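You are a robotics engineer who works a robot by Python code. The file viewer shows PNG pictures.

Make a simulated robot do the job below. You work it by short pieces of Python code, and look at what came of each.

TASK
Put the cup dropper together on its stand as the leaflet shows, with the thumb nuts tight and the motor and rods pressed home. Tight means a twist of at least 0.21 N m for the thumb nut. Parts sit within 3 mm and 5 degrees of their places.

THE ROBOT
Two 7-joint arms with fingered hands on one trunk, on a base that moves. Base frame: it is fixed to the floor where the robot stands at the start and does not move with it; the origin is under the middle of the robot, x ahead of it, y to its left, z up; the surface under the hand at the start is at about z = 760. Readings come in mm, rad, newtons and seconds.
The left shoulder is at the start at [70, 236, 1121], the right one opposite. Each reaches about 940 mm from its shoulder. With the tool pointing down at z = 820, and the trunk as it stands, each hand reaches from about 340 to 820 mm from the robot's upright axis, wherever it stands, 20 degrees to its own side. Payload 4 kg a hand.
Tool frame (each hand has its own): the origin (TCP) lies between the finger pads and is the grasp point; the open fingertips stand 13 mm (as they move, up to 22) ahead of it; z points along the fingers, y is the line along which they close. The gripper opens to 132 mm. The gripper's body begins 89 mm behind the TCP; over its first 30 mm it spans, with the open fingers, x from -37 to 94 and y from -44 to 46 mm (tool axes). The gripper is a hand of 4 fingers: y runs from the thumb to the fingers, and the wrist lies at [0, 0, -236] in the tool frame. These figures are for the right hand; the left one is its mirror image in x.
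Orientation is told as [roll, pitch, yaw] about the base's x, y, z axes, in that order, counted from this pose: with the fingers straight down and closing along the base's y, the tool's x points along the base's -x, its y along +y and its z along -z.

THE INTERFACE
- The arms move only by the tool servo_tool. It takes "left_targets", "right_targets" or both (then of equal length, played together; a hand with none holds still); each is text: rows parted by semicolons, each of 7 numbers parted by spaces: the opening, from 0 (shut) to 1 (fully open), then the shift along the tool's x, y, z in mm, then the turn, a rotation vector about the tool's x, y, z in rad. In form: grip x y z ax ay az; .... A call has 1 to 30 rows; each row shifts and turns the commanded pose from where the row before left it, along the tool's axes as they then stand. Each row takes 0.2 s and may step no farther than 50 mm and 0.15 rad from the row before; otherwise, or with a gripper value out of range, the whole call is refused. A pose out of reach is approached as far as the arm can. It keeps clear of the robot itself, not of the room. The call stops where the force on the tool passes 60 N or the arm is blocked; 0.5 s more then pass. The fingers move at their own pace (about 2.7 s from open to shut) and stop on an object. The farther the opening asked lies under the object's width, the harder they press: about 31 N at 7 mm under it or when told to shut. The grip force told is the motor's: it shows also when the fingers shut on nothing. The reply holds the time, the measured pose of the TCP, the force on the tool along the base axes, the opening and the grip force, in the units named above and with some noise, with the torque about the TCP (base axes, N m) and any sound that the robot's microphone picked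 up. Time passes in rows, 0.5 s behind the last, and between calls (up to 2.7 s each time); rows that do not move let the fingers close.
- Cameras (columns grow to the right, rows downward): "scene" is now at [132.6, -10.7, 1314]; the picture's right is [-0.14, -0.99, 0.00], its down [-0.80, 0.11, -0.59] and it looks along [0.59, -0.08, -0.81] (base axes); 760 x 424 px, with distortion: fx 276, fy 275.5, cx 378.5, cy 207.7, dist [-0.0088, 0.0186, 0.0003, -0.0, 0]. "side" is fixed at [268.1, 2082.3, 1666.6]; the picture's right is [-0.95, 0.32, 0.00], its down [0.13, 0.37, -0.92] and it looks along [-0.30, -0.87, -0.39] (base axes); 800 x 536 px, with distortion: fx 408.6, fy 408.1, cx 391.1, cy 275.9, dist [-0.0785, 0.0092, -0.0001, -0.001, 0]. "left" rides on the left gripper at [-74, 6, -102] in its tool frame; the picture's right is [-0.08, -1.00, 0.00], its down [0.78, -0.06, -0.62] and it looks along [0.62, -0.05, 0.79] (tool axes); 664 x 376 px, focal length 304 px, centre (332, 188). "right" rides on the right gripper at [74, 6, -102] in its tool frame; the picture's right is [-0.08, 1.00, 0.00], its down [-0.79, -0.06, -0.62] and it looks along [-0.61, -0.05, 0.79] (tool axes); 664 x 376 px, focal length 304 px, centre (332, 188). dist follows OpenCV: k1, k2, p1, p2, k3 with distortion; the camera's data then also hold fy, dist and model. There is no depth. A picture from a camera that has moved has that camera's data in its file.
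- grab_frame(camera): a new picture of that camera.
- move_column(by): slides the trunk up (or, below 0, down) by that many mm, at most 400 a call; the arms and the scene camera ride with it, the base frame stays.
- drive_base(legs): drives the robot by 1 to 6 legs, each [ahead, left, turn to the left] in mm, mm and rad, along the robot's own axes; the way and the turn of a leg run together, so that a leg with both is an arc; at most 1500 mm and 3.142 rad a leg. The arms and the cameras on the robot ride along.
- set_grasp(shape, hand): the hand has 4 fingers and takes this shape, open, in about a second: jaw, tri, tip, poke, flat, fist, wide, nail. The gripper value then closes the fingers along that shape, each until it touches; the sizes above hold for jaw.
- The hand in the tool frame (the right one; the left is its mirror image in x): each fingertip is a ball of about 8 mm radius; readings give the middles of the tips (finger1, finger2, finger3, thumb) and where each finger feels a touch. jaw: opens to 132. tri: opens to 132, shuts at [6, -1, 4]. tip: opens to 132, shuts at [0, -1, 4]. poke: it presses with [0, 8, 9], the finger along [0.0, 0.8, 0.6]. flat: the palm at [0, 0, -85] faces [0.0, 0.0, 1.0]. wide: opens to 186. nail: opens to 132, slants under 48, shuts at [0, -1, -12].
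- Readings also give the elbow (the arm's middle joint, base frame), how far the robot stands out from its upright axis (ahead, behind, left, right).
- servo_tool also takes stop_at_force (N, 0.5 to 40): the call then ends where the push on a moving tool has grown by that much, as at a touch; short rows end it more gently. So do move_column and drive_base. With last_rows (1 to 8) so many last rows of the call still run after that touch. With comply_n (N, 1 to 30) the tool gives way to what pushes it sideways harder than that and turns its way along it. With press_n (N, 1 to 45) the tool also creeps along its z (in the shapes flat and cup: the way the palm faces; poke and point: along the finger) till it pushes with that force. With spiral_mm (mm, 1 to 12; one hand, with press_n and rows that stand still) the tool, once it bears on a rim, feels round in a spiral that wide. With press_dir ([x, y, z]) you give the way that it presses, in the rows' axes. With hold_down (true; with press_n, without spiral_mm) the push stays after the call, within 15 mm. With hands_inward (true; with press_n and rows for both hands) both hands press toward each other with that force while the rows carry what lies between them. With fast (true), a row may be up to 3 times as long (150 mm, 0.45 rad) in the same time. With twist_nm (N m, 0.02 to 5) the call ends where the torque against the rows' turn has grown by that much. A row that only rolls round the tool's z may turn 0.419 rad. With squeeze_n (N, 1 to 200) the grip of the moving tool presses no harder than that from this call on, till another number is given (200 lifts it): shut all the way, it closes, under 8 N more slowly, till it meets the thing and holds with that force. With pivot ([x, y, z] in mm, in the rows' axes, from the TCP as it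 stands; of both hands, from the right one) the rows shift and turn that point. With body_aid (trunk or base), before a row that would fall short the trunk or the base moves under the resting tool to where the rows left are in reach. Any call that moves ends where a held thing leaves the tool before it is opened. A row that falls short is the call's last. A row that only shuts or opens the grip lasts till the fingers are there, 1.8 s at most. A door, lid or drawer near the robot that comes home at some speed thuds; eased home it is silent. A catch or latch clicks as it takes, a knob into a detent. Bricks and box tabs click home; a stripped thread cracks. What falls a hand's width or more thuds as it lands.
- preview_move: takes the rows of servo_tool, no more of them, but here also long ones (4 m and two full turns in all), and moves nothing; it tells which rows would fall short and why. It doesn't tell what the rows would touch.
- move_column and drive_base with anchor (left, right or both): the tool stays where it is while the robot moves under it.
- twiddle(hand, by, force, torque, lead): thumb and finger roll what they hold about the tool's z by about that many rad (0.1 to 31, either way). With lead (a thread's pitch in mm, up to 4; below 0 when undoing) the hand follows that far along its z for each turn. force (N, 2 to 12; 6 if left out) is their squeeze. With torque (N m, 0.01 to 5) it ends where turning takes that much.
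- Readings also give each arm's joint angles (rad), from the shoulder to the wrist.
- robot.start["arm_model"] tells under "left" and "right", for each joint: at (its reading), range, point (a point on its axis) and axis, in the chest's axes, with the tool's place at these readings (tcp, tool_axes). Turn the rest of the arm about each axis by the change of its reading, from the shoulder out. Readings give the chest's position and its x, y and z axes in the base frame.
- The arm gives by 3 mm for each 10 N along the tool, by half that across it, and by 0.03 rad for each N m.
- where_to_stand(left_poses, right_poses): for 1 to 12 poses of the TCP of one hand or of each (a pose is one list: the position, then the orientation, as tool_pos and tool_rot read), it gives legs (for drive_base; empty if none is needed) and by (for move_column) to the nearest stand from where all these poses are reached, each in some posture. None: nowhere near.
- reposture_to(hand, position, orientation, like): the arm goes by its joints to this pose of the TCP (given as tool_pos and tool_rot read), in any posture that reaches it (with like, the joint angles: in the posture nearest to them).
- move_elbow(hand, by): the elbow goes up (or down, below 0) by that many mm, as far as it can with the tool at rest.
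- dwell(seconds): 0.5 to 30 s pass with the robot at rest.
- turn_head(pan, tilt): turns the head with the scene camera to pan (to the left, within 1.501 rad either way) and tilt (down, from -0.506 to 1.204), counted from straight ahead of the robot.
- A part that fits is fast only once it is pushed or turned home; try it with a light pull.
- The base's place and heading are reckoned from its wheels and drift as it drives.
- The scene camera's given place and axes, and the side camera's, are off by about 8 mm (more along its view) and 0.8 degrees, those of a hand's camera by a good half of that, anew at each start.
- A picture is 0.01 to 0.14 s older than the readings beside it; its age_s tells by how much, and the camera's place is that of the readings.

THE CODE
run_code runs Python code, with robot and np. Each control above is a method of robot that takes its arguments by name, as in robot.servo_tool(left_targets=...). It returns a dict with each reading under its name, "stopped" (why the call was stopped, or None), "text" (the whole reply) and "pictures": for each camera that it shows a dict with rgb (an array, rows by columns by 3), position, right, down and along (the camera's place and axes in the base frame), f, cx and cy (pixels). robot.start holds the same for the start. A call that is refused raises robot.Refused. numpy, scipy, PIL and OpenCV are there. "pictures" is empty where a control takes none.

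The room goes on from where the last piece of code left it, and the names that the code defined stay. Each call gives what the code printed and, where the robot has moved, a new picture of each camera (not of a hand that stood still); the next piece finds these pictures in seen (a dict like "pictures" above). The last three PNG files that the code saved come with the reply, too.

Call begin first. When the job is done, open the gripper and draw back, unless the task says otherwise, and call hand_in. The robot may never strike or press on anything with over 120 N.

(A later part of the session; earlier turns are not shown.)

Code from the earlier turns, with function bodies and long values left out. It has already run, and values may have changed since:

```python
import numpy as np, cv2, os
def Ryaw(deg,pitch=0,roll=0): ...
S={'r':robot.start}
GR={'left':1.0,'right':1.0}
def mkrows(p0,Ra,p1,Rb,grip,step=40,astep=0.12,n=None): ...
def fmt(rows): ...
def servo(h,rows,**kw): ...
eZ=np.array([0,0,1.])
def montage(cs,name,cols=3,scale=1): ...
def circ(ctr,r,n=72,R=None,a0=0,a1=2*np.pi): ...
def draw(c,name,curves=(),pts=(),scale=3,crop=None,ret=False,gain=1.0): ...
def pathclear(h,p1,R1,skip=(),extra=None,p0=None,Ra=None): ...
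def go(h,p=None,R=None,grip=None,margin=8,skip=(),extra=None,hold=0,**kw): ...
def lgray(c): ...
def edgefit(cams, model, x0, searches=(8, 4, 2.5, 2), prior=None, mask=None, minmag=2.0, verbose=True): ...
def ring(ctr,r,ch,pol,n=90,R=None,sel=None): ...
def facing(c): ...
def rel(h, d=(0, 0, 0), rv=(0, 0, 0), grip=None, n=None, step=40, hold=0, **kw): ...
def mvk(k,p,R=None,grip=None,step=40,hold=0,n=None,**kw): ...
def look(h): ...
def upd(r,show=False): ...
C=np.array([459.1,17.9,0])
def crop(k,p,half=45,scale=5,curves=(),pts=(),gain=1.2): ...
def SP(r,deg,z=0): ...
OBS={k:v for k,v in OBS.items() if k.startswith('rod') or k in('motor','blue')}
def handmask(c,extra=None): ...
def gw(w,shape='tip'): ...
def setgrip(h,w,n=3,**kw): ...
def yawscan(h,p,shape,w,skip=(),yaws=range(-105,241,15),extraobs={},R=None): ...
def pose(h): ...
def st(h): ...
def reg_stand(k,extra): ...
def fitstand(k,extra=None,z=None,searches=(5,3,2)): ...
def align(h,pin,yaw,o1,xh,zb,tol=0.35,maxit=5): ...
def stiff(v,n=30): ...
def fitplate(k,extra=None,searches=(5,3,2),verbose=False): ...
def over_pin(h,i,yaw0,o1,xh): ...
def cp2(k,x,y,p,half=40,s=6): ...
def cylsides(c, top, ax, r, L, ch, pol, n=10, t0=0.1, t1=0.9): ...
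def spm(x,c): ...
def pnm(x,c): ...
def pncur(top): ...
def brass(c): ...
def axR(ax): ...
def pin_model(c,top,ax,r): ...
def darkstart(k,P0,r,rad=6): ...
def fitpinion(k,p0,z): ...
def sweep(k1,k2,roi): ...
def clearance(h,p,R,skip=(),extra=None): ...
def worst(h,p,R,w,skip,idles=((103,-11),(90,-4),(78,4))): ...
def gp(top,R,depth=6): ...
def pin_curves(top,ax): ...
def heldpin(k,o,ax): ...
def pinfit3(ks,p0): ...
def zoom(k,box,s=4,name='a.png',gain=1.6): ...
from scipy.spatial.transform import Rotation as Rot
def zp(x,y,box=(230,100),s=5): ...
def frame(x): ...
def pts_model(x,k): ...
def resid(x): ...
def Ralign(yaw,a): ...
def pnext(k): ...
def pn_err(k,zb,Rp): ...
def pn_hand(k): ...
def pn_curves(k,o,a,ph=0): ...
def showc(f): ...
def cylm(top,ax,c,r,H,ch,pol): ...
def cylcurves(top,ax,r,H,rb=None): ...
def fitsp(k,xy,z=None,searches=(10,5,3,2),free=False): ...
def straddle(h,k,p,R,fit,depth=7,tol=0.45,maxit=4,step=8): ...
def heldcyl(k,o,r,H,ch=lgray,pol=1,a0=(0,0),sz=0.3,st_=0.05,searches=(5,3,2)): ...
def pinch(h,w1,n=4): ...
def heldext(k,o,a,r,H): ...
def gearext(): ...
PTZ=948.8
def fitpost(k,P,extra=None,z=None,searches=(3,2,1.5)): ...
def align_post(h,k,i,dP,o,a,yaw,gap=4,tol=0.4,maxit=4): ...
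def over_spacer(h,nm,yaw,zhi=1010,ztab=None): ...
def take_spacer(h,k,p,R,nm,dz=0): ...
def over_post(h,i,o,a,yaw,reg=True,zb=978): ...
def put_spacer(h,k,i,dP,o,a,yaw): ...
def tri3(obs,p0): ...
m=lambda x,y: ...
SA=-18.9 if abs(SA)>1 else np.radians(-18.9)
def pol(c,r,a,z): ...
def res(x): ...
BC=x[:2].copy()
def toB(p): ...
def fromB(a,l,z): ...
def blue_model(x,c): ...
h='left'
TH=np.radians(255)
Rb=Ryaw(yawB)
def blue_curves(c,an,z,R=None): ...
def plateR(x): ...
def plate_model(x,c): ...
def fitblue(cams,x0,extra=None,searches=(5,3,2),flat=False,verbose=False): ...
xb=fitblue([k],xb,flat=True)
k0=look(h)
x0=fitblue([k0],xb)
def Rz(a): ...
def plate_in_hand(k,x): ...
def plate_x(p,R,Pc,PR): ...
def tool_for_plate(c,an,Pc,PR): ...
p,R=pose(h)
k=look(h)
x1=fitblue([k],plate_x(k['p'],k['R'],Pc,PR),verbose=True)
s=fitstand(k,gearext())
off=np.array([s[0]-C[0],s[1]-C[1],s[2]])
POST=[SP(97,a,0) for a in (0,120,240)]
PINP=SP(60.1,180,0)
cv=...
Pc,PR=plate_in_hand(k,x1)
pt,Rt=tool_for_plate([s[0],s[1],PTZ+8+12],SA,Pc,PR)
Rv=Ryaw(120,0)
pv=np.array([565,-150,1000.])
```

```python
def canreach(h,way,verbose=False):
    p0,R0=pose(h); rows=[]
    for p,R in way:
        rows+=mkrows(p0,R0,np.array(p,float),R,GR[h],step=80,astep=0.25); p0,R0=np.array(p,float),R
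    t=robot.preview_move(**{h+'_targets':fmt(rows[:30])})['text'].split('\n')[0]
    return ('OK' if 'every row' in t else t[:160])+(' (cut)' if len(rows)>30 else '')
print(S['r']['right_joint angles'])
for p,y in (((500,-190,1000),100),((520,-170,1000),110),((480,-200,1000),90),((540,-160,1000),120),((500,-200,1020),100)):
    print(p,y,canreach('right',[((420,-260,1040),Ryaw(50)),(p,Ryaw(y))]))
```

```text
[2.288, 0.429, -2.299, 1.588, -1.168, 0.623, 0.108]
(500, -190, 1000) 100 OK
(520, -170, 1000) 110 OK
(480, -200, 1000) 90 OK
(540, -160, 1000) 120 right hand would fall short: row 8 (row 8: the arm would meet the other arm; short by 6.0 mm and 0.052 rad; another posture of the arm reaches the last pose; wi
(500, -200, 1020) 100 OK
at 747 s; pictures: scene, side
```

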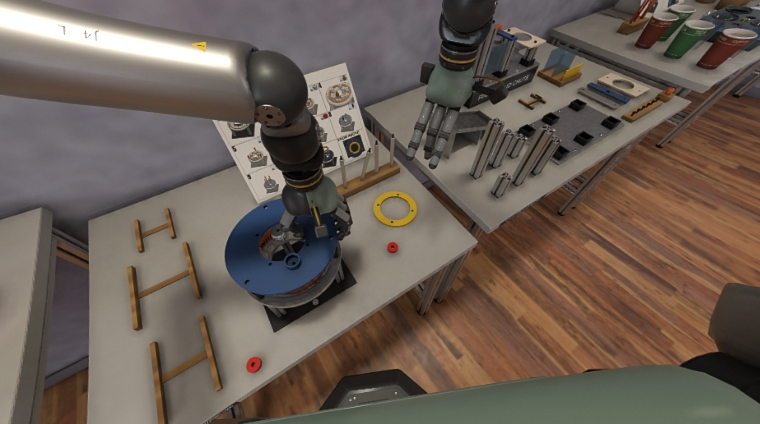

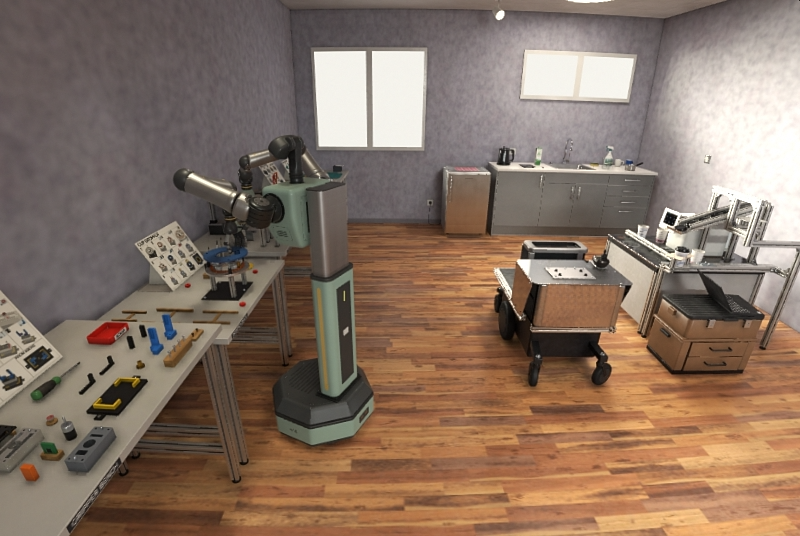

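```python
go('right',np.array([420,-270,1040.]),Ryaw(50),grip=1.0); go('right',np.array([520,-175,1000.]),Ryaw(110),hold=1); st('right')
kr=look('right'); k=look(h)
x1=fitblue([k],plate_x(k['p'],k['R'],Pc,PR)); print(x1,np.degrees(x1[3:])); print(plate_in_hand(k,x1)[0])
cv=[(circ(np.array([C[0],C[1],894.]),108),1)]+[(circ(P+[0,0,PTZ],3),1) for P in POST]
draw(kr,'a.png',curves=blue_curves(x1[:2],x1[3],x1[2],plateR(x1))+cv,scale=4,gain=1.3,crop=(170,160,500,376))
```

```text
right t 750.7 pos [ 519.1 -175.9  999.5] rot [  0.   -0.1 109.7] F [-0.3, -0.3, 0.8] M [0.02, 0.02, -0.02] w 132.1 gf 0.0
[459.29  20.08 968.    -0.33  -0.01   0.01] [-18.85  -0.29   0.71]
[ -0.49 -77.31   0.52]
at 752 s; pictures: scene, right, side, a.png
```

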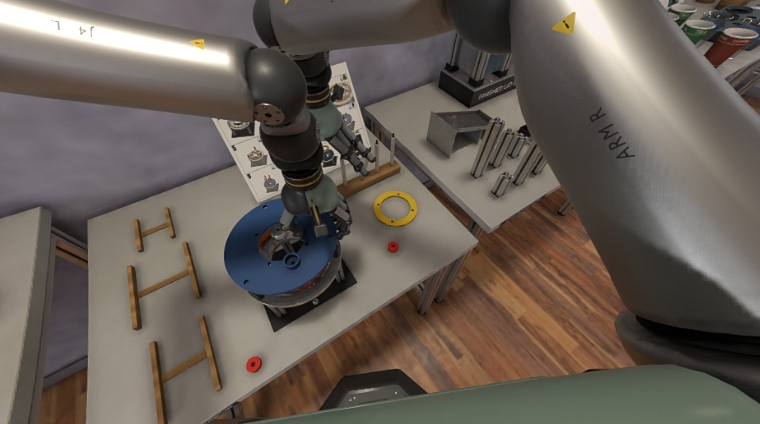

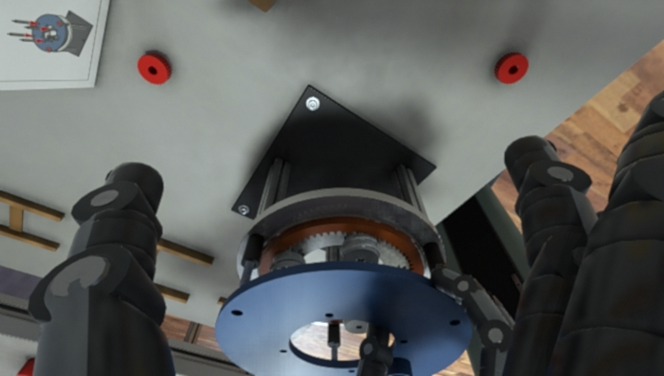

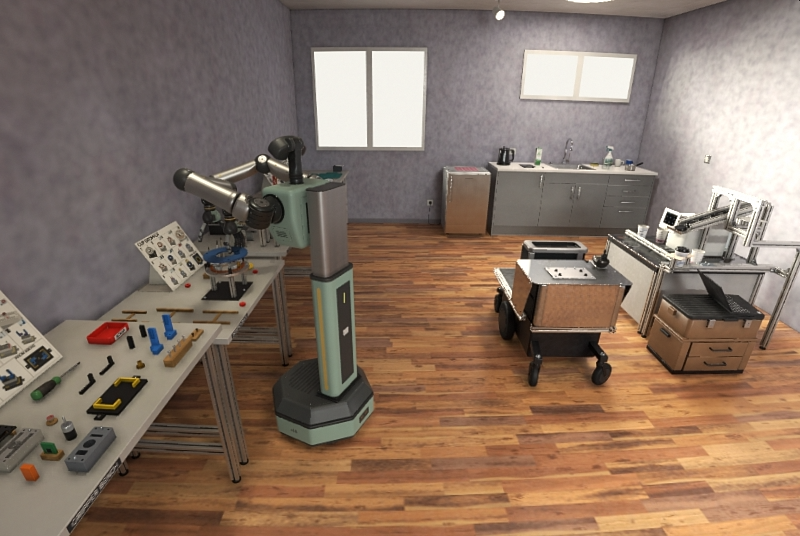

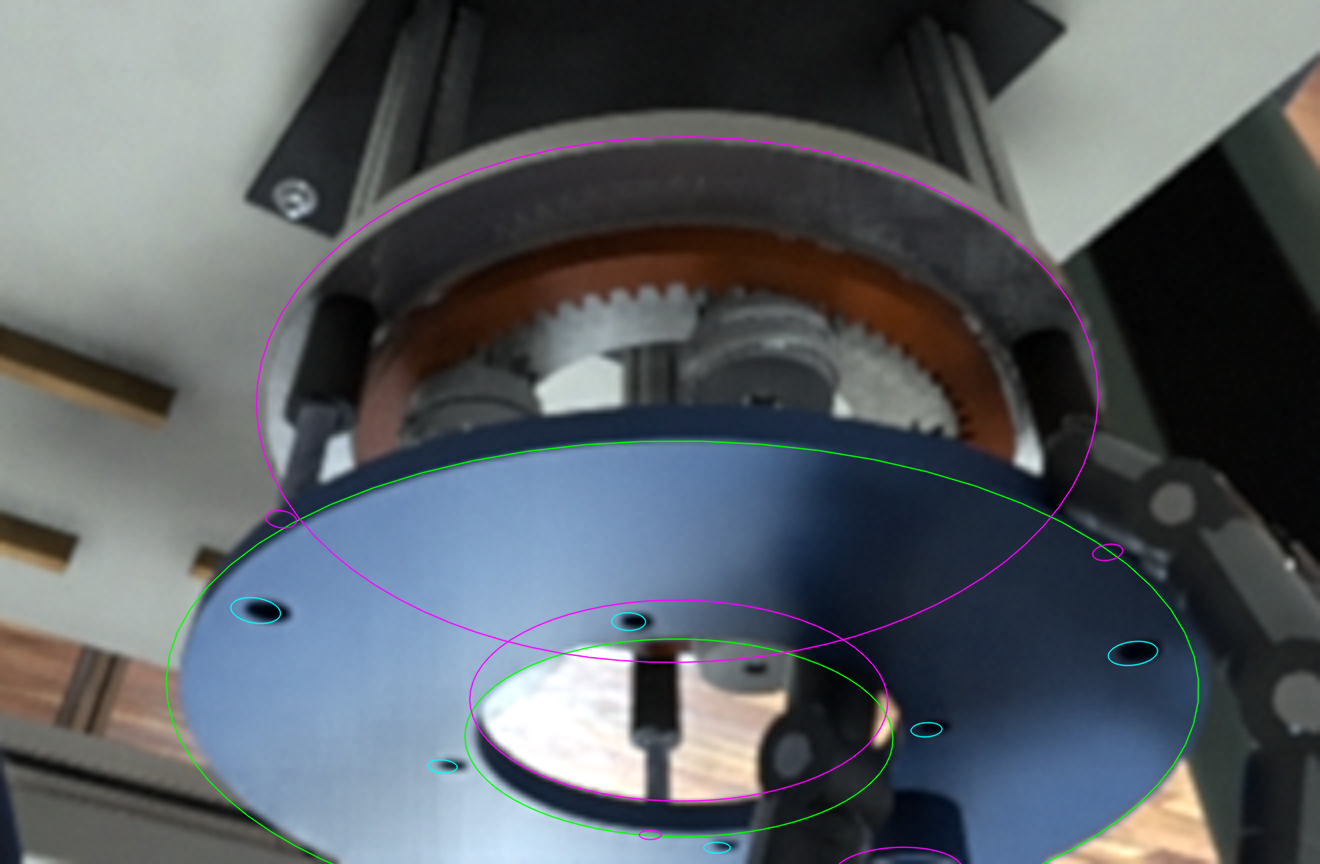

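```python
def plate_mask_extra(x,rin=52):
    R=plateR(x); E=[]
    for r_,n_ in ((58,20),(77,26),(96,36)):
        for a in np.linspace(0,2*np.pi,n_,endpoint=False):
            E.append([*(x[:3]+R@np.array([r_*np.cos(a),r_*np.sin(a),-4])),12])
    return E
def left_hand_extra(k):
    E=[]
    for t in k['tips']:
        t=np.array(t); sg=np.sign(t[1])
        for d in (0,15,30,45,60,80): E.append([*(k['p']+k['R']@(t+[0,sg*min(d*0.8,28),-d])),14])
    return E
def stand_model(x,c):
    t=np.array([x[0],x[1],894+x[2]])
    L=[ring(t,108,lgray,1,120,sel=facing(c)),ring(t-[0,0,8],108,lgray,-1,120,sel=facing(c))]
    for a in (0,120,240):
        P=pol(x[:2],97,x[3]+np.radians(a),894+x[2]+28.5)
        L+=cylsides(c,P,-eZ,7.75,28.5,lgray,1,n=8,t0=0.1,t1=0.7)
    P=pol(x[:2],97,x[3]+np.radians(120),894+x[2]+45)
    L+=cylsides(c,P,-eZ,4,14,lgray,1,n=8)
    return L
LE=left_hand_extra(k)
xr=fitblue([kr],x1,extra=LE,verbose=True); print('plate R',xr,np.degrees(xr[3:]))
sr=edgefit([kr],stand_model,[C[0],C[1],0,SA],(5,3,2),mask=lambda c:handmask(c,LE),verbose=True); print('stand R',sr,np.degrees(sr[3]))
print('fitstand R',fitstand(kr,LE+plate_mask_extra(xr)))
sl=fitstand(k,plate_mask_extra(x1)); print('stand L',sl,'plate L',x1)
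cv=[(circ(np.array([sr[0],sr[1],894.+sr[2]]),108),1)]+[(circ(pol(sr[:2],97,sr[3]+np.radians(a),z),r_),1) for a in (0,120,240) for z,r_ in ((PTZ,3),(935,4),(922.5,7.8))]
draw(kr,'a.png',curves=blue_curves(xr[:2],xr[3],xr[2],plateR(xr))+cv,scale=4,gain=1.3,crop=(170,160,500,376))
cv=[(circ(np.array([sl[0],sl[1],894.+sl[2]]),108),1),(circ(np.array([sl[0],sl[1],894.+sl[2]]),46),1)]+[(circ(pol(sl[:2],97,SA+np.radians(a),z),r_),1) for a in (0,240) for z,r_ in ((PTZ,3),(894,7.8))]+[(circ(pol(sl[:2],60.1,SA+np.radians(72),921),3.3),1)]
draw(k,'b.png',curves=blue_curves(x1[:2],x1[3],x1[2],plateR(x1))+cv,scale=3,gain=1.5,crop=(230,60,664,330))
```

```text
n/med [(142, 0.43)]
plate R [456.6   20.51 966.76  -0.33  -0.01   0.01] [-19.11  -0.55   0.3 ]
  n/med [(106, 0.22)]
stand R [456.46  21.03  -2.4   -0.32] -18.21413409675544
fitstand R [456.51  18.57  -0.12]
stand L [459.1   18.69   0.02] plate L [459.29  20.08 968.    -0.33  -0.01   0.01]
at 752 s; pictures: a.png, b.png
```

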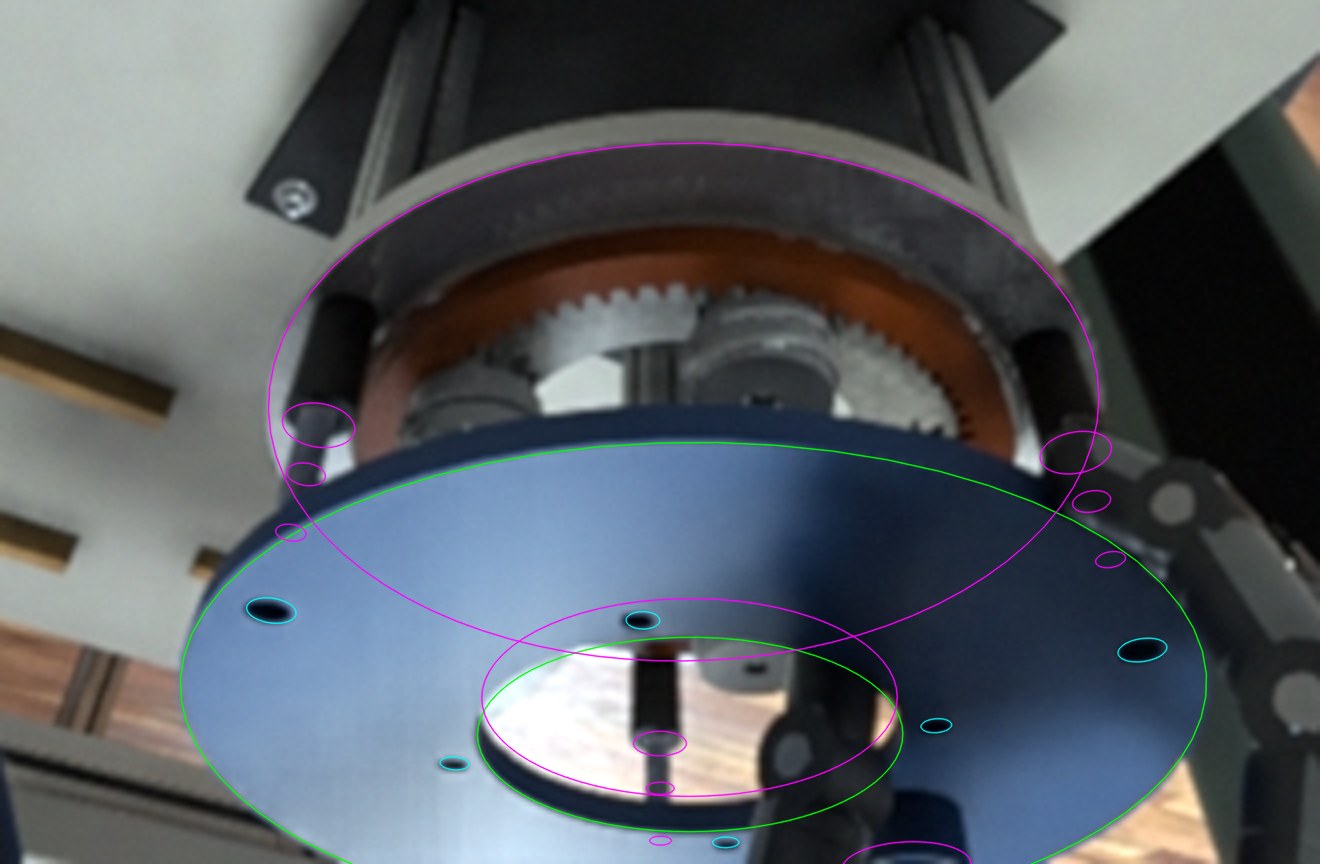

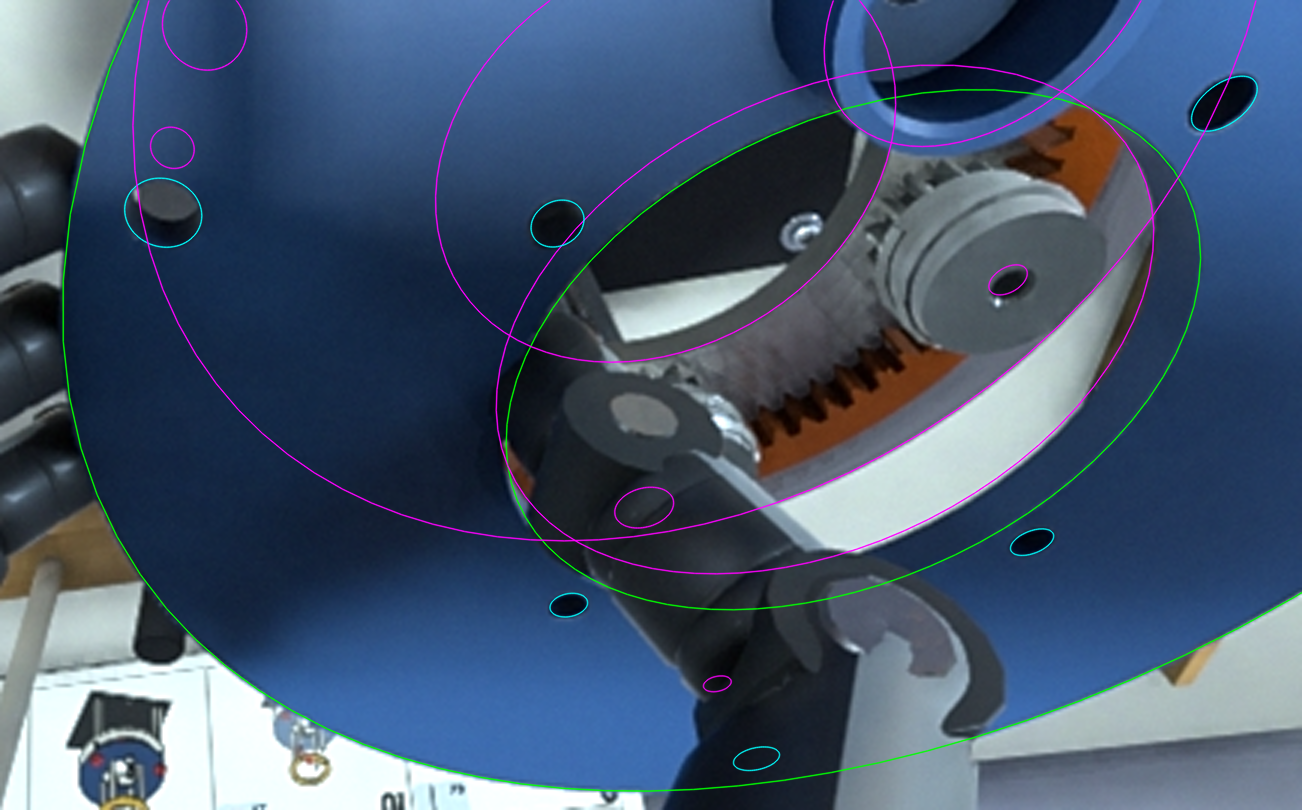

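```python
Pc,PR=plate_in_hand(k,x1)
ANG=x1[3]+np.radians(0.3)
pt,Rt=tool_for_plate([sl[0],sl[1]+0.2,PTZ+8+3.5],ANG,Pc,PR)
mvk(k,pt,Rt,step=4,hold=1,stop_at_force=3); st(h)
def plate_check(n='a'):
    global k,kr,x1,sl,Pc,PR
    k=look('left'); kr=look('right')
    x1=fitblue([k],plate_x(k['p'],k['R'],Pc,PR)); Pc,PR=plate_in_hand(k,x1)
    sl=fitstand(k,plate_mask_extra(x1)); LE=left_hand_extra(k)
    xr=fitblue([kr],x1+[-2.7,0.4,-1.2,0,0,0],extra=LE)
    sr=edgefit([kr],stand_model,[456.5,19.8,-1.2,SA],(3,2),prior=lambda x:stiff([(x[2]-(xr[2]-x1[2]))/0.3],30),mask=lambda c:handmask(c,LE+plate_mask_extra(xr)),verbose=False)
    print('L plate',np.round(x1[:3],2),np.round(np.degrees(x1[3:]),2),'stand',np.round(sl,2),'d',np.round(x1[:2]-sl[:2],2),'Pc',np.round(Pc,2))
    print('R plate',np.round(xr[:3],2),np.round(np.degrees(xr[3:]),2),'stand',np.round(sr[:3],2),round(np.degrees(sr[3]),2),'d',np.round(xr[:2]-sr[:2],2))
    cv=[(circ(pol(sl[:2],97,ANG+np.radians(240),PTZ),3),1)]
    c1=crop(k,pol(x1[:2],97,x1[3]+np.radians(240),x1[2]),half=25,scale=10,curves=blue_curves(x1[:2],x1[3],x1[2],plateR(x1))+cv,gain=2)
    cv=[(circ(pol(sr[:2],97,sr[3]+np.radians(a),z+sr[2]),r_),1) for a in (0,120,240) for z,r_ in ((PTZ,3),(935,4),(922.5,7.8))]
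    c2=crop(kr,pol(xr[:2],97,xr[3],940),half=35,scale=7,curves=blue_curves(xr[:2],xr[3],xr[2],plateR(xr))+cv,gain=1.5)
    montage([c1,c2],n+'.png',cols=2)
plate_check()
```

```text
left t 753.4 pos [416.3 -46.7 959.8] rot [ -1.   -0.2 145.4] F [0.3, 0.0, -2.9] M [-0.21, 0.1, -0.01] w 53.5 gf 25.1
L plate [459.35  17.12 959.38] [-18.88  -0.07   0.22] stand [458.97  16.78  -0.02] d [0.37 0.34] Pc [ -0.47 -77.32   0.64]
R plate [456.16  18.42 958.64] [-18.96  -0.2   -0.2 ] stand [456.67  19.71  -0.76] -18.18 d [-0.51 -1.29]
Traceback (most recent call last):
  File "code138", line 19, in <module>
    plate_check()
    ~~~~~~~~~~~^^
  File "code138", line 18, in plate_check
    montage([c1,c2],n+'.png',cols=2)
    ~~~~~~~^^^^^^^^^^^^^^^^^^^^^^^^^
  File "code12", line 11, in montage
    save(np.vstack([np.hstack(ims[i:i+cols]) for i in range(0,len(ims),cols)]),name,scale)
                    ~~~~~~~~~^^^^^^^^^^^^^^^
ValueError: all the input array dimensions except for the concatenation axis must match exactly, but along dimension 0, the array at index 0 has size 500 and the array at index 1 has size 490
at 754 s; pictures: scene, left, side
```

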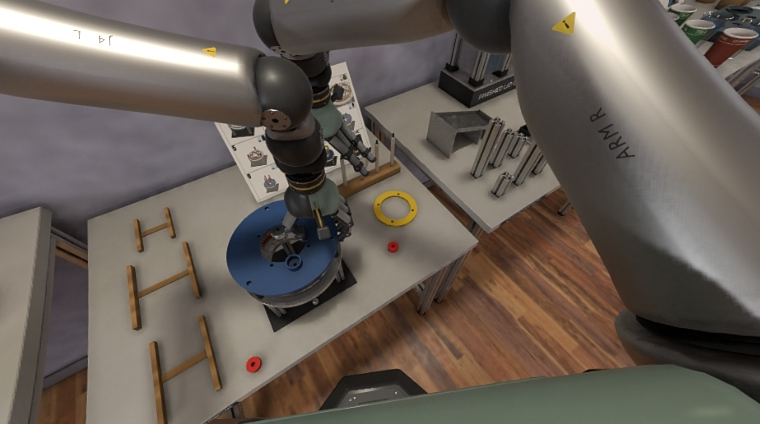

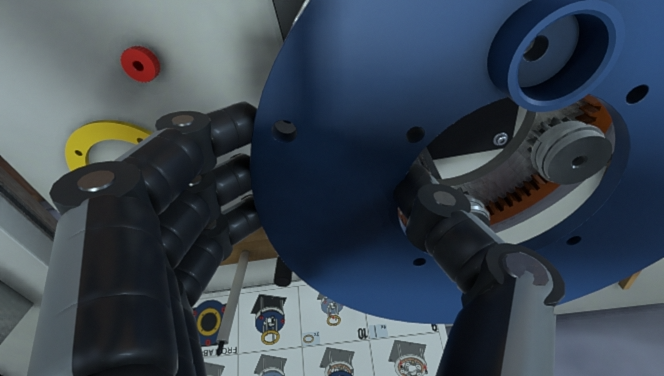

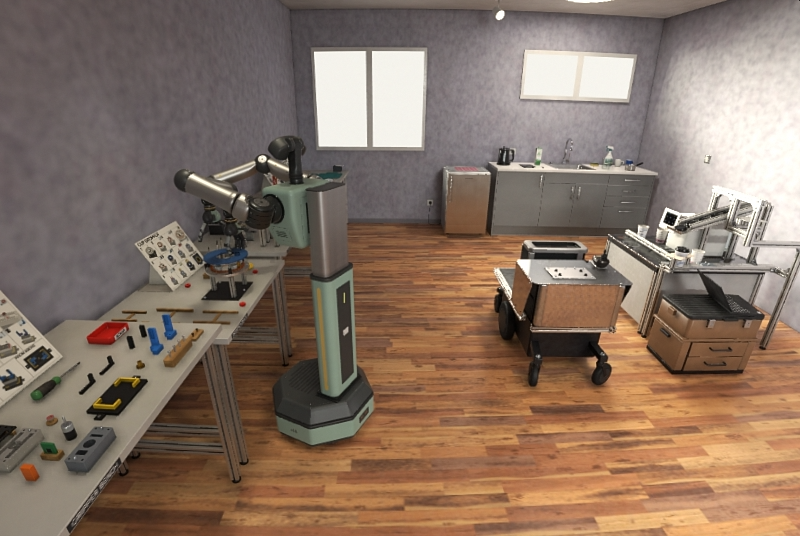

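```python
rel(h,d=(0,0.2,-12),n=8,stop_at_force=3); st(h); stp=S['r']['stopped']
k=look('left'); kr=look('right')
x1=fitblue([k],plate_x(k['p'],k['R'],Pc,PR)); print(x1[:3],np.degrees(x1[3:]))
zoom(k,(230,70,350,190),5,'a.png',gain=2); zoom(kr,(190,200,490,370),4,'b.png',gain=1.4)
```

```text
left t 756.5 pos [416.1 -46.5 947.9] rot [ -1.5   0.1 145.5] F [-1.6, 0.2, -2.6] M [-0.2, 0.13, -0.02] w 53.5 gf 24.8
[459.74  17.69 949.38] [-18.77   0.2   -0.35]
at 758 s; pictures: scene, left, side, a.png, b.png
```

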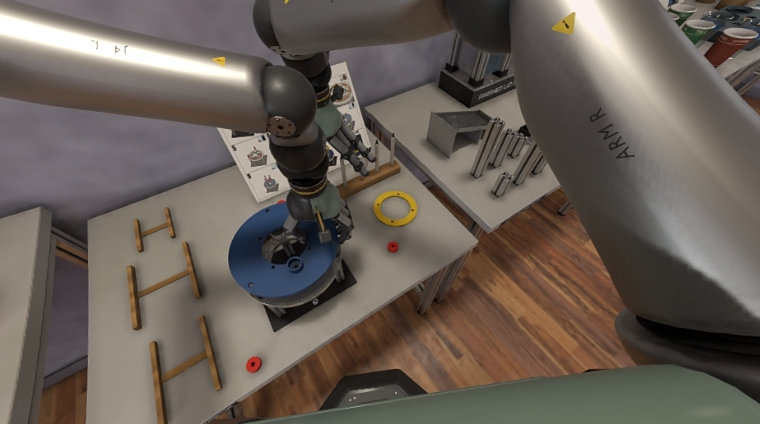

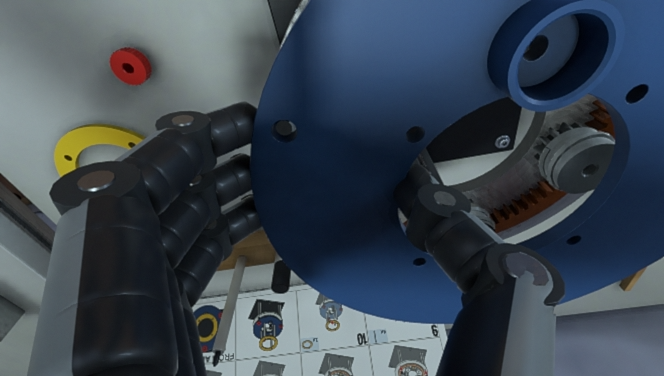

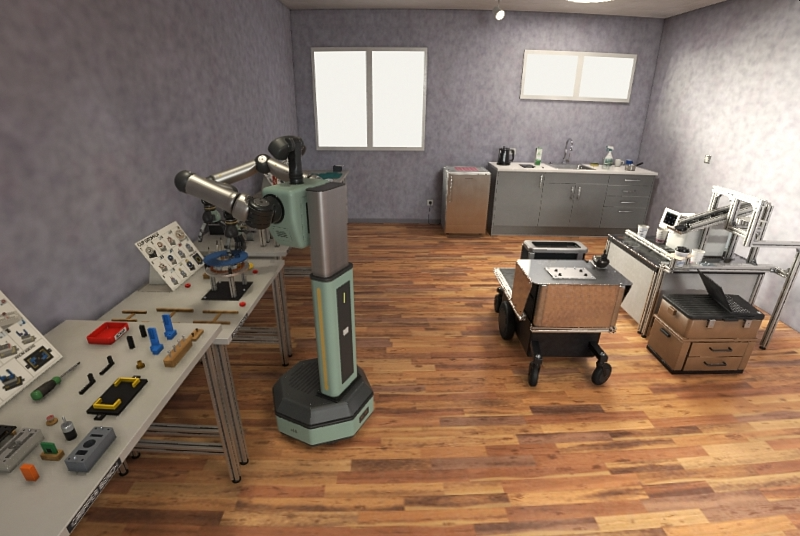

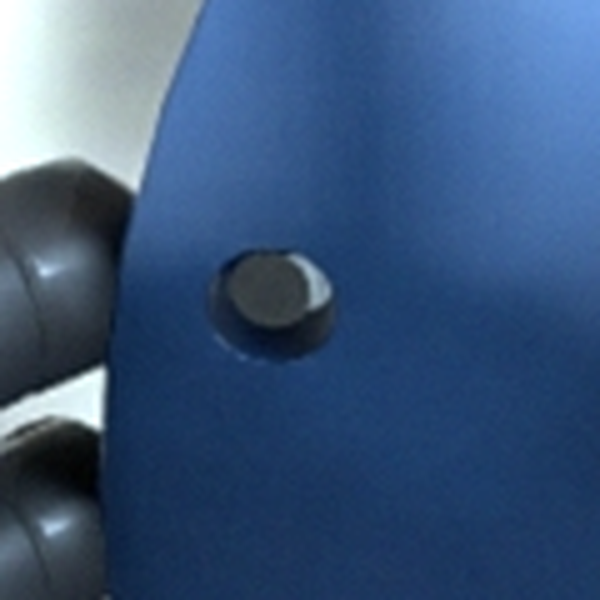

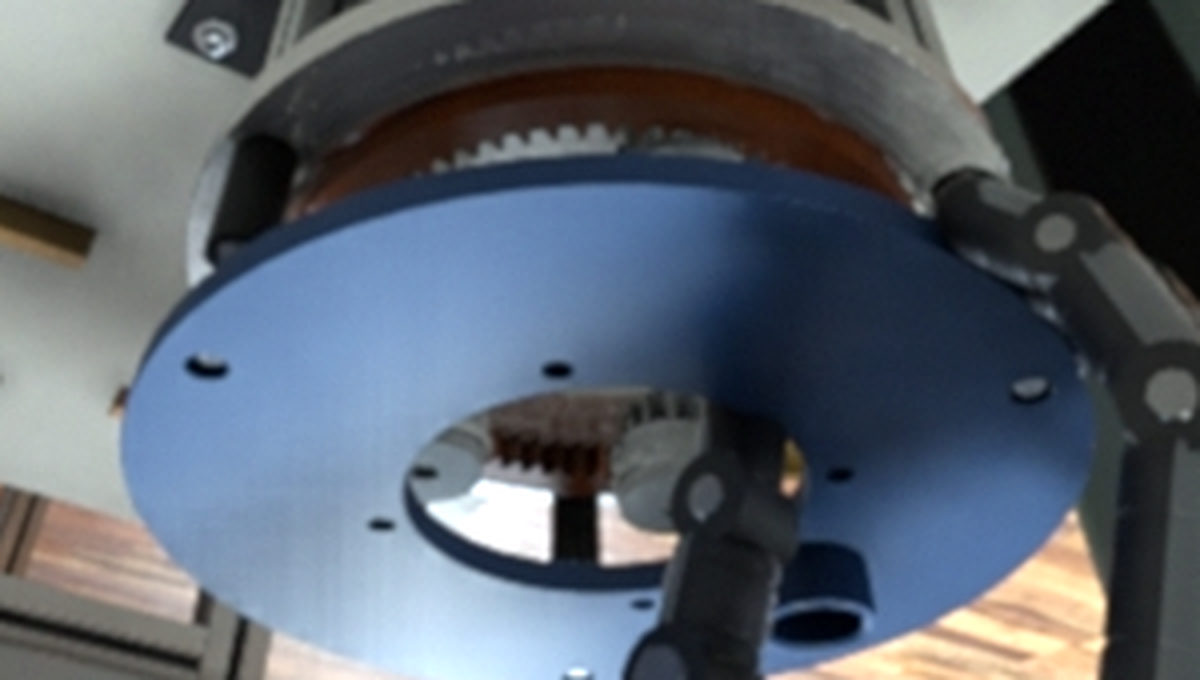

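```python
rel(h,d=(-0.6,0,-21),n=12,stop_at_force=5); st(h); stp=S['r']['stopped']
servo(h,[[GR[h],0,0,0,0,0,0]]*3); print(S['r'].get('left_mean force'))
k=look('left'); kr=look('right')
x1=fitblue([k],plate_x(k['p'],k['R'],Pc,PR)); print(x1[:3],np.degrees(x1[3:]))
zoom(kr,(190,200,490,370),4,'b.png',gain=1.4)
```

```text
STOPPED: stopped in row 12 (left hand): the force on the tool changed by as much as was asked; the commanded pose now l
left t 760.6 pos [415.5 -46.7 930.2] rot [ -1.7  -0.1 145.5] F [0.1, 0.9, -2.9] M [-0.15, 0.12, -0.03] w 53.5 gf 25.1
[0.06, 0.4, -2.41]
[458.97  17.86 931.31] [-18.46   0.33   0.16]
at 762 s; pictures: scene, left, side, b.png
```

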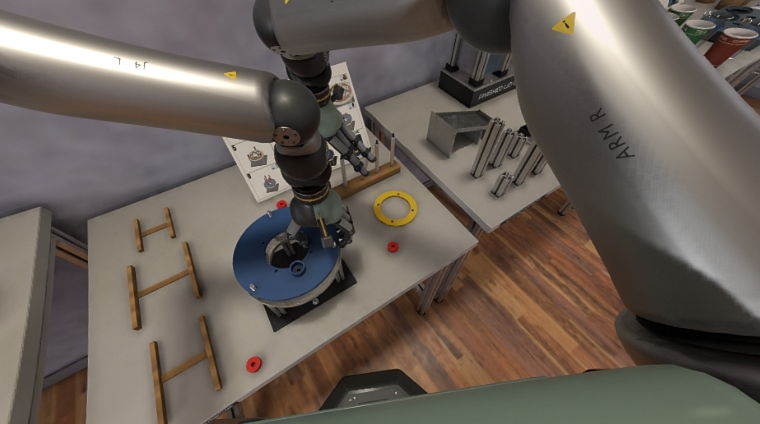

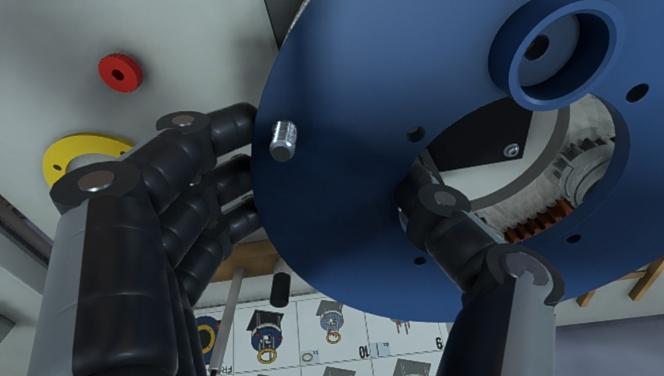

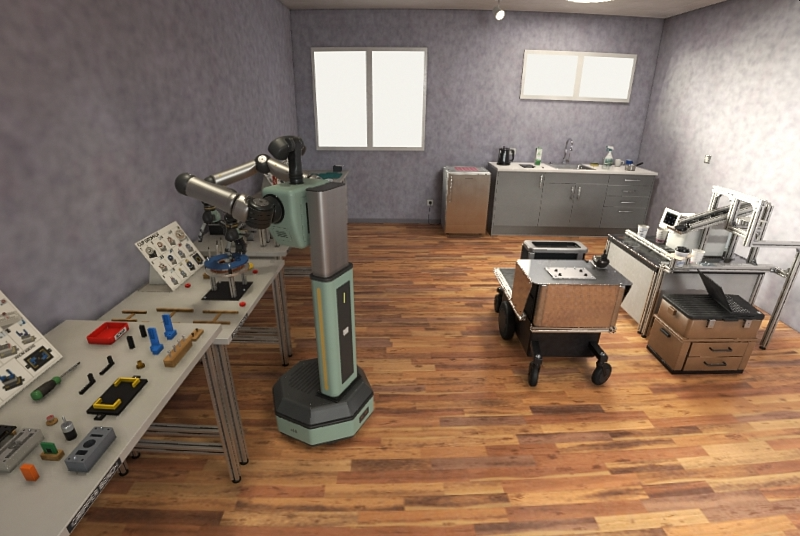

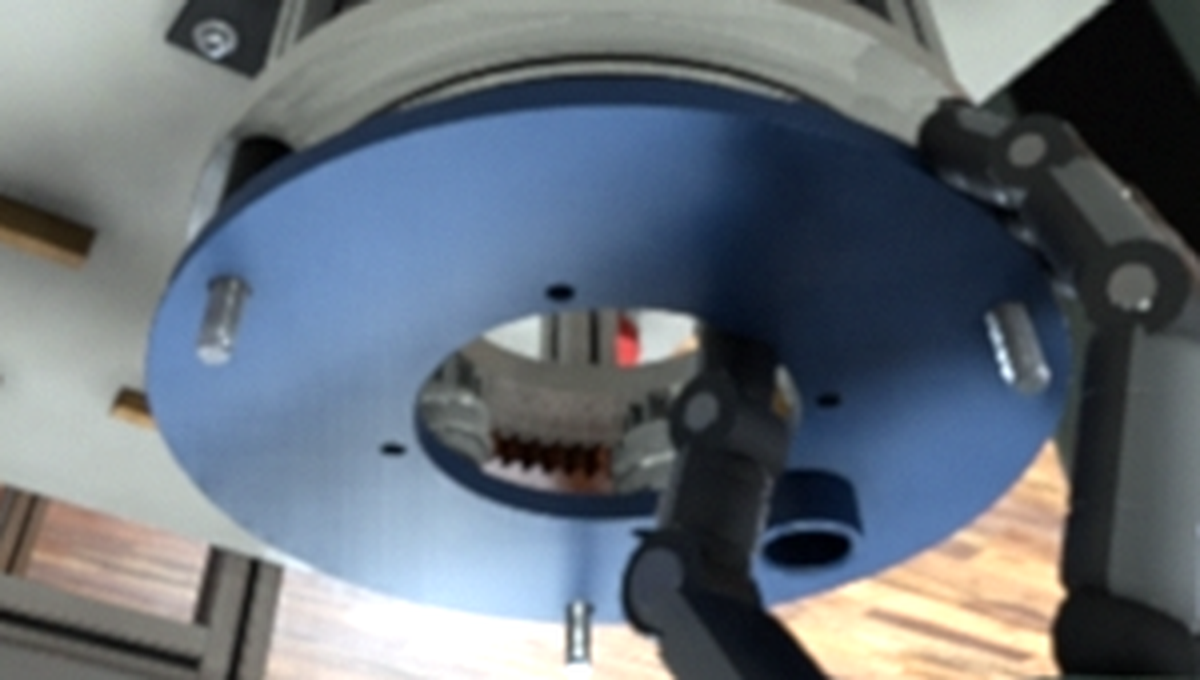

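```python
rel(h,d=(0,0,-0.7),n=1,hold=1); st(h)
setgrip(h,76,n=5); st(h)
rel(h,d=(0,0,45),n=6,stop_at_force=4); st(h)
k=look('left'); x1=fitblue([k],[459,17.9,931,SA,0,0]); print(x1[:3],np.degrees(x1[3:]))
draw(k,'a.png',curves=blue_curves(x1[:2],x1[3],x1[2],plateR(x1)),scale=2,gain=1.3)
OBS['plate']=(C[:2].copy(),108,931.5); OBS['socket']=(PINP[:2].copy(),15,944)
for i in range(3): OBS['post%d'%i]=(POST[i][:2].copy(),4.5,949)
```

```text
left t 762.8 pos [415.4 -46.7 930.1] rot [ -1.7  -0.1 145.5] F [-0.3, 1.1, -0.5] M [-0.18, 0.11, -0.02] w 53.5 gf 24.9
left t 765.0 pos [415.1 -47.  928.9] rot [ -1.5   0.1 145.4] F [-0.3, -0.1, 0.4] M [0.0, 0.0, -0.03] w 75.2 gf 0.1
left t 767.2 pos [416.2 -46.5 974.5] rot [ -1.5   0.1 145.4] F [0.2, -0.2, -0.6] M [0.01, 0.02, 0.03] w 75.2 gf 0.2
[459.62  16.48 931.36] [-18.52   0.12   0.29]
at 768 s; pictures: scene, left, side, a.png
```

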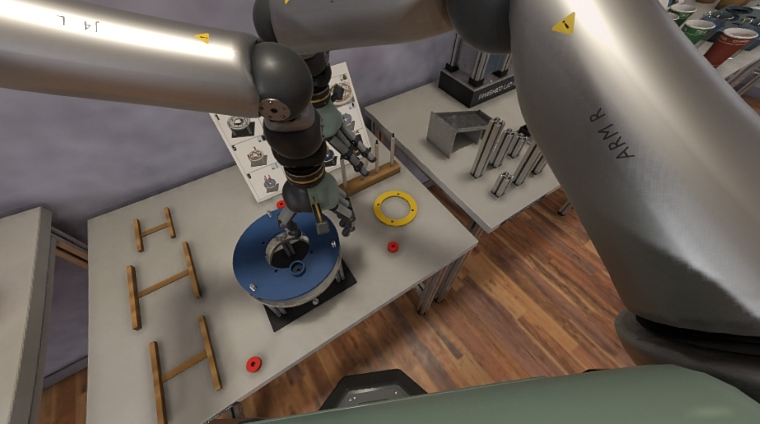

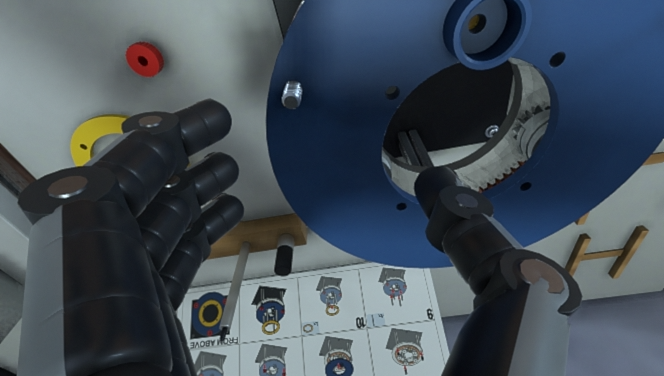

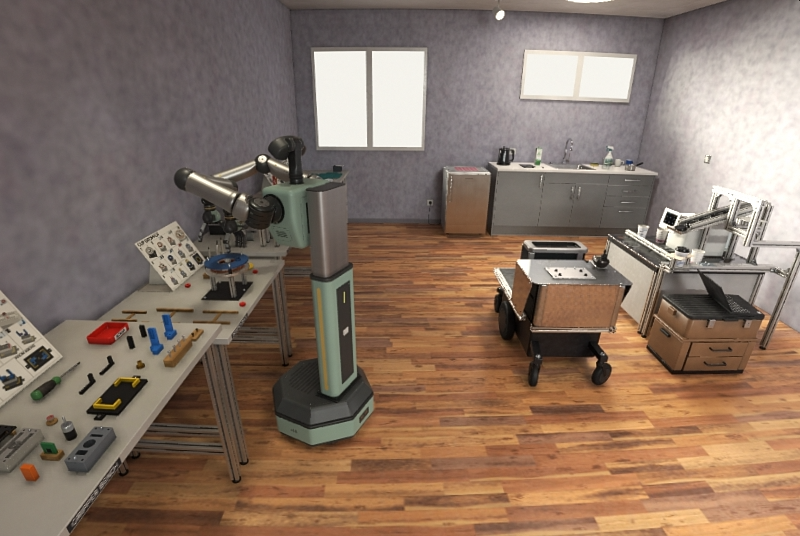

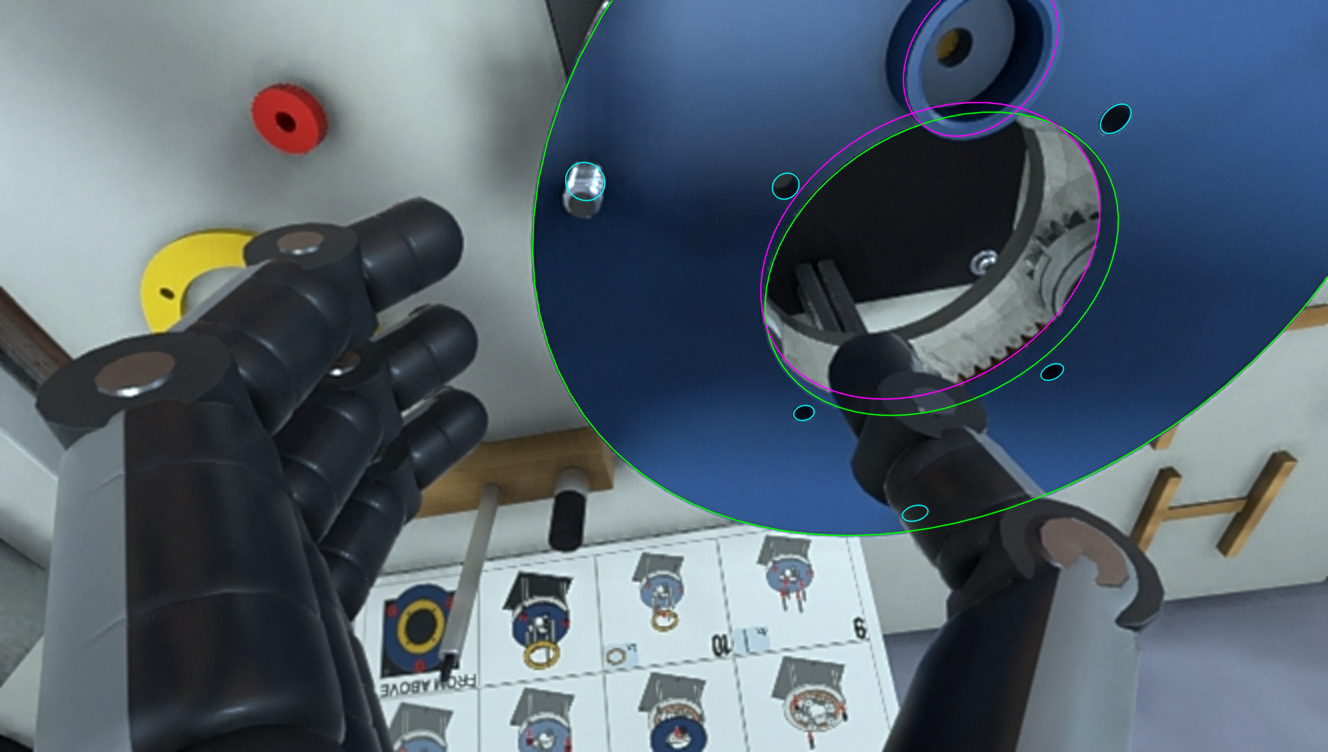

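```python
go('right',np.array([420,-270,1040.]),Ryaw(50),grip=gw(44))
p,R=pose('left'); go('left',np.array([p[0],p[1],1030.]),R); go('left',np.array([650,200,1030.]),Ryaw(140)); 
upd(robot.set_grasp(shape='tip',hand='left')); GR['left']=1.0; setgrip('left',44,n=2)
for nm in ('n1','n2','n3'):
    xy=OBS[nm][0]
    for hh in ('left','right'):
        print(nm,hh,yawscan(hh,np.array([xy[0],xy[1],775.]),'tip',42,skip=(nm,),yaws=range(-150,211,15)))
print([j['range'] for j in robot.start['arm_model']['right']['joints']] if 'joints' in robot.start['arm_model']['right'] else robot.start['arm_model']['right'])
print(S['r']['right_joint angles'],S['r']['left_joint angles'])
```

```text
n1 left -150:-9(stand) -135:-8(stand) -120:0(table) -105:0(table) -90:0(stand) -75:-3(stand) -60:0(table) -45:0(table) -30:0(table) -15:0(table) 0:0(table) 15:0(table) 30:0(table) 45:0(table) 60:0(table) 75:0(table) 90:0(table) 105:0(table) 120:0(table) 135:0(table) 150:0(table) 165:-5(stand) 180:-9(stand) 195:-8(stand) 210:-9(stand)
n1 right -150:-9(stand) -135:-8(stand) -120:0(table) -105:0(table) -90:0(table) -75:0(table) -60:0(table) -45:0(table) -30:0(table) -15:0(table) 0:0(table) 15:0(table) 30:0(table) 45:0(table) 60:0(table) 75:0(table) 90:0(table) 105:-2(stand) 120:-2(stand) 135:0(table) 150:0(table) 165:-5(stand) 180:-9(stand) 195:-8(stand) 210:-9(stand)
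n2 left -150:-4(yellow) -135:-4(yellow) -120:-4(yellow) -105:0(table) -90:0(table) -75:0(table) -60:0(table) -45:0(table) -30:0(table) -15:0(table) 0:0(table) 15:0(table) 30:0(table) 45:0(table) 60:0(table) 75:0(table) 90:0(table) 105:0(table) 120:0(table) 135:0(table) 150:0(table) 165:0(table) 180:-4(yellow) 195:-4(yellow) 210:-4(yellow)
n2 right -150:-4(yellow) -135:-4(yellow) -120:-4(yellow) -105:0(table) -90:0(table) -75:0(table) -60:0(table) -45:0(table) -30:0(table) -15:0(table) 0:0(table) 15:0(table) 30:0(table) 45:0(table) 60:0(table) 75:0(table) 90:0(table) 105:0(table) 120:0(table) 135:0(table) 150:0(table) 165:0(table) 180:-4(yellow) 195:-4(yellow) 210:-4(yellow)
n3 left -150:-9(prop) -135:-10(leaf) -120:-10(leaf) -105:-9(leaf) -90:-9(leaf) -75:-10(leaf) -60:-8(leaf) -45:-7(leaf) -30:0(table) -15:0(table) 0:0(table) 15:0(table) 30:0(table) 45:0(table) 60:0(table) 75:0(table) 90:0(table) 105:0(table) 120:0(table) 135:0(table) 150:0(table) 165:0(table) 180:-3(prop) 195:-9(prop) 210:-9(prop)
n3 right -150:-9(prop) -135:-10(leaf) -120:-10(leaf) -105:-9(leaf) -90:-9(leaf) -75:-10(leaf) -60:-8(leaf) -45:-7(leaf) -30:0(table) -15:0(table) 0:0(table) 15:0(table) 30:0(table) 45:0(table) 60:0(table) 75:0(table) 90:0(table) 105:0(table) 120:0(table) 135:0(table) 150:0(table) 165:0(table) 180:-3(prop) 195:-9(prop) 210:-9(prop)
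{'at': [2.57733, 0.43162, -2.02458, 1.76889, -1.46067, 0.87528, 1.17129], 'range': [[-1.15192, 2.96706], [-0.40143, 2.56563], [-2.56563, 2.56563], [0.03491, 2.51327], [-1.46608, 1.46608], [-2.00713, 2.00713], [-3.00197, 3.00197]], 'point': [[66.9, -162.7, 0.4], [66.9, -235.9, 0.4], [117.3, -279.5, 80.5], [252.8, -355.7, 270.1], [401.5, -116.2, 275.3], [457.2, -139.7, 225.2], [457.5, -139.6, 170.2]], 'axis': [[0.0, -1.0, -0.0004], [0.8465, 0.0002, -0.5325], [0.4836, -0.4186, 0.7687], [-0.6631, 0.398, 0.6339], [0.5866, -0.2498, 0.7704], [0.3892, 0.9211, 0.0023], [0.0047, 0.0006, -1.0]], 'slides': [False, False, False, False, False, False, False], 'tcp': [458.4, -139.5, -11.1], 'tool_axes': [[-1.0, 0.0002, -0.0047], [0.0002, 1.0, 0.0006], [0.0047, 0.0006, -1.0]]}
[2.093, 0.208, -2.11, 1.358, -1.26, 0.578, -0.541] [2.466, 1.141, -2.358, 1.997, -1.477, 0.328, 0.808]
at 779 s; pictures: scene, right, left, side
```

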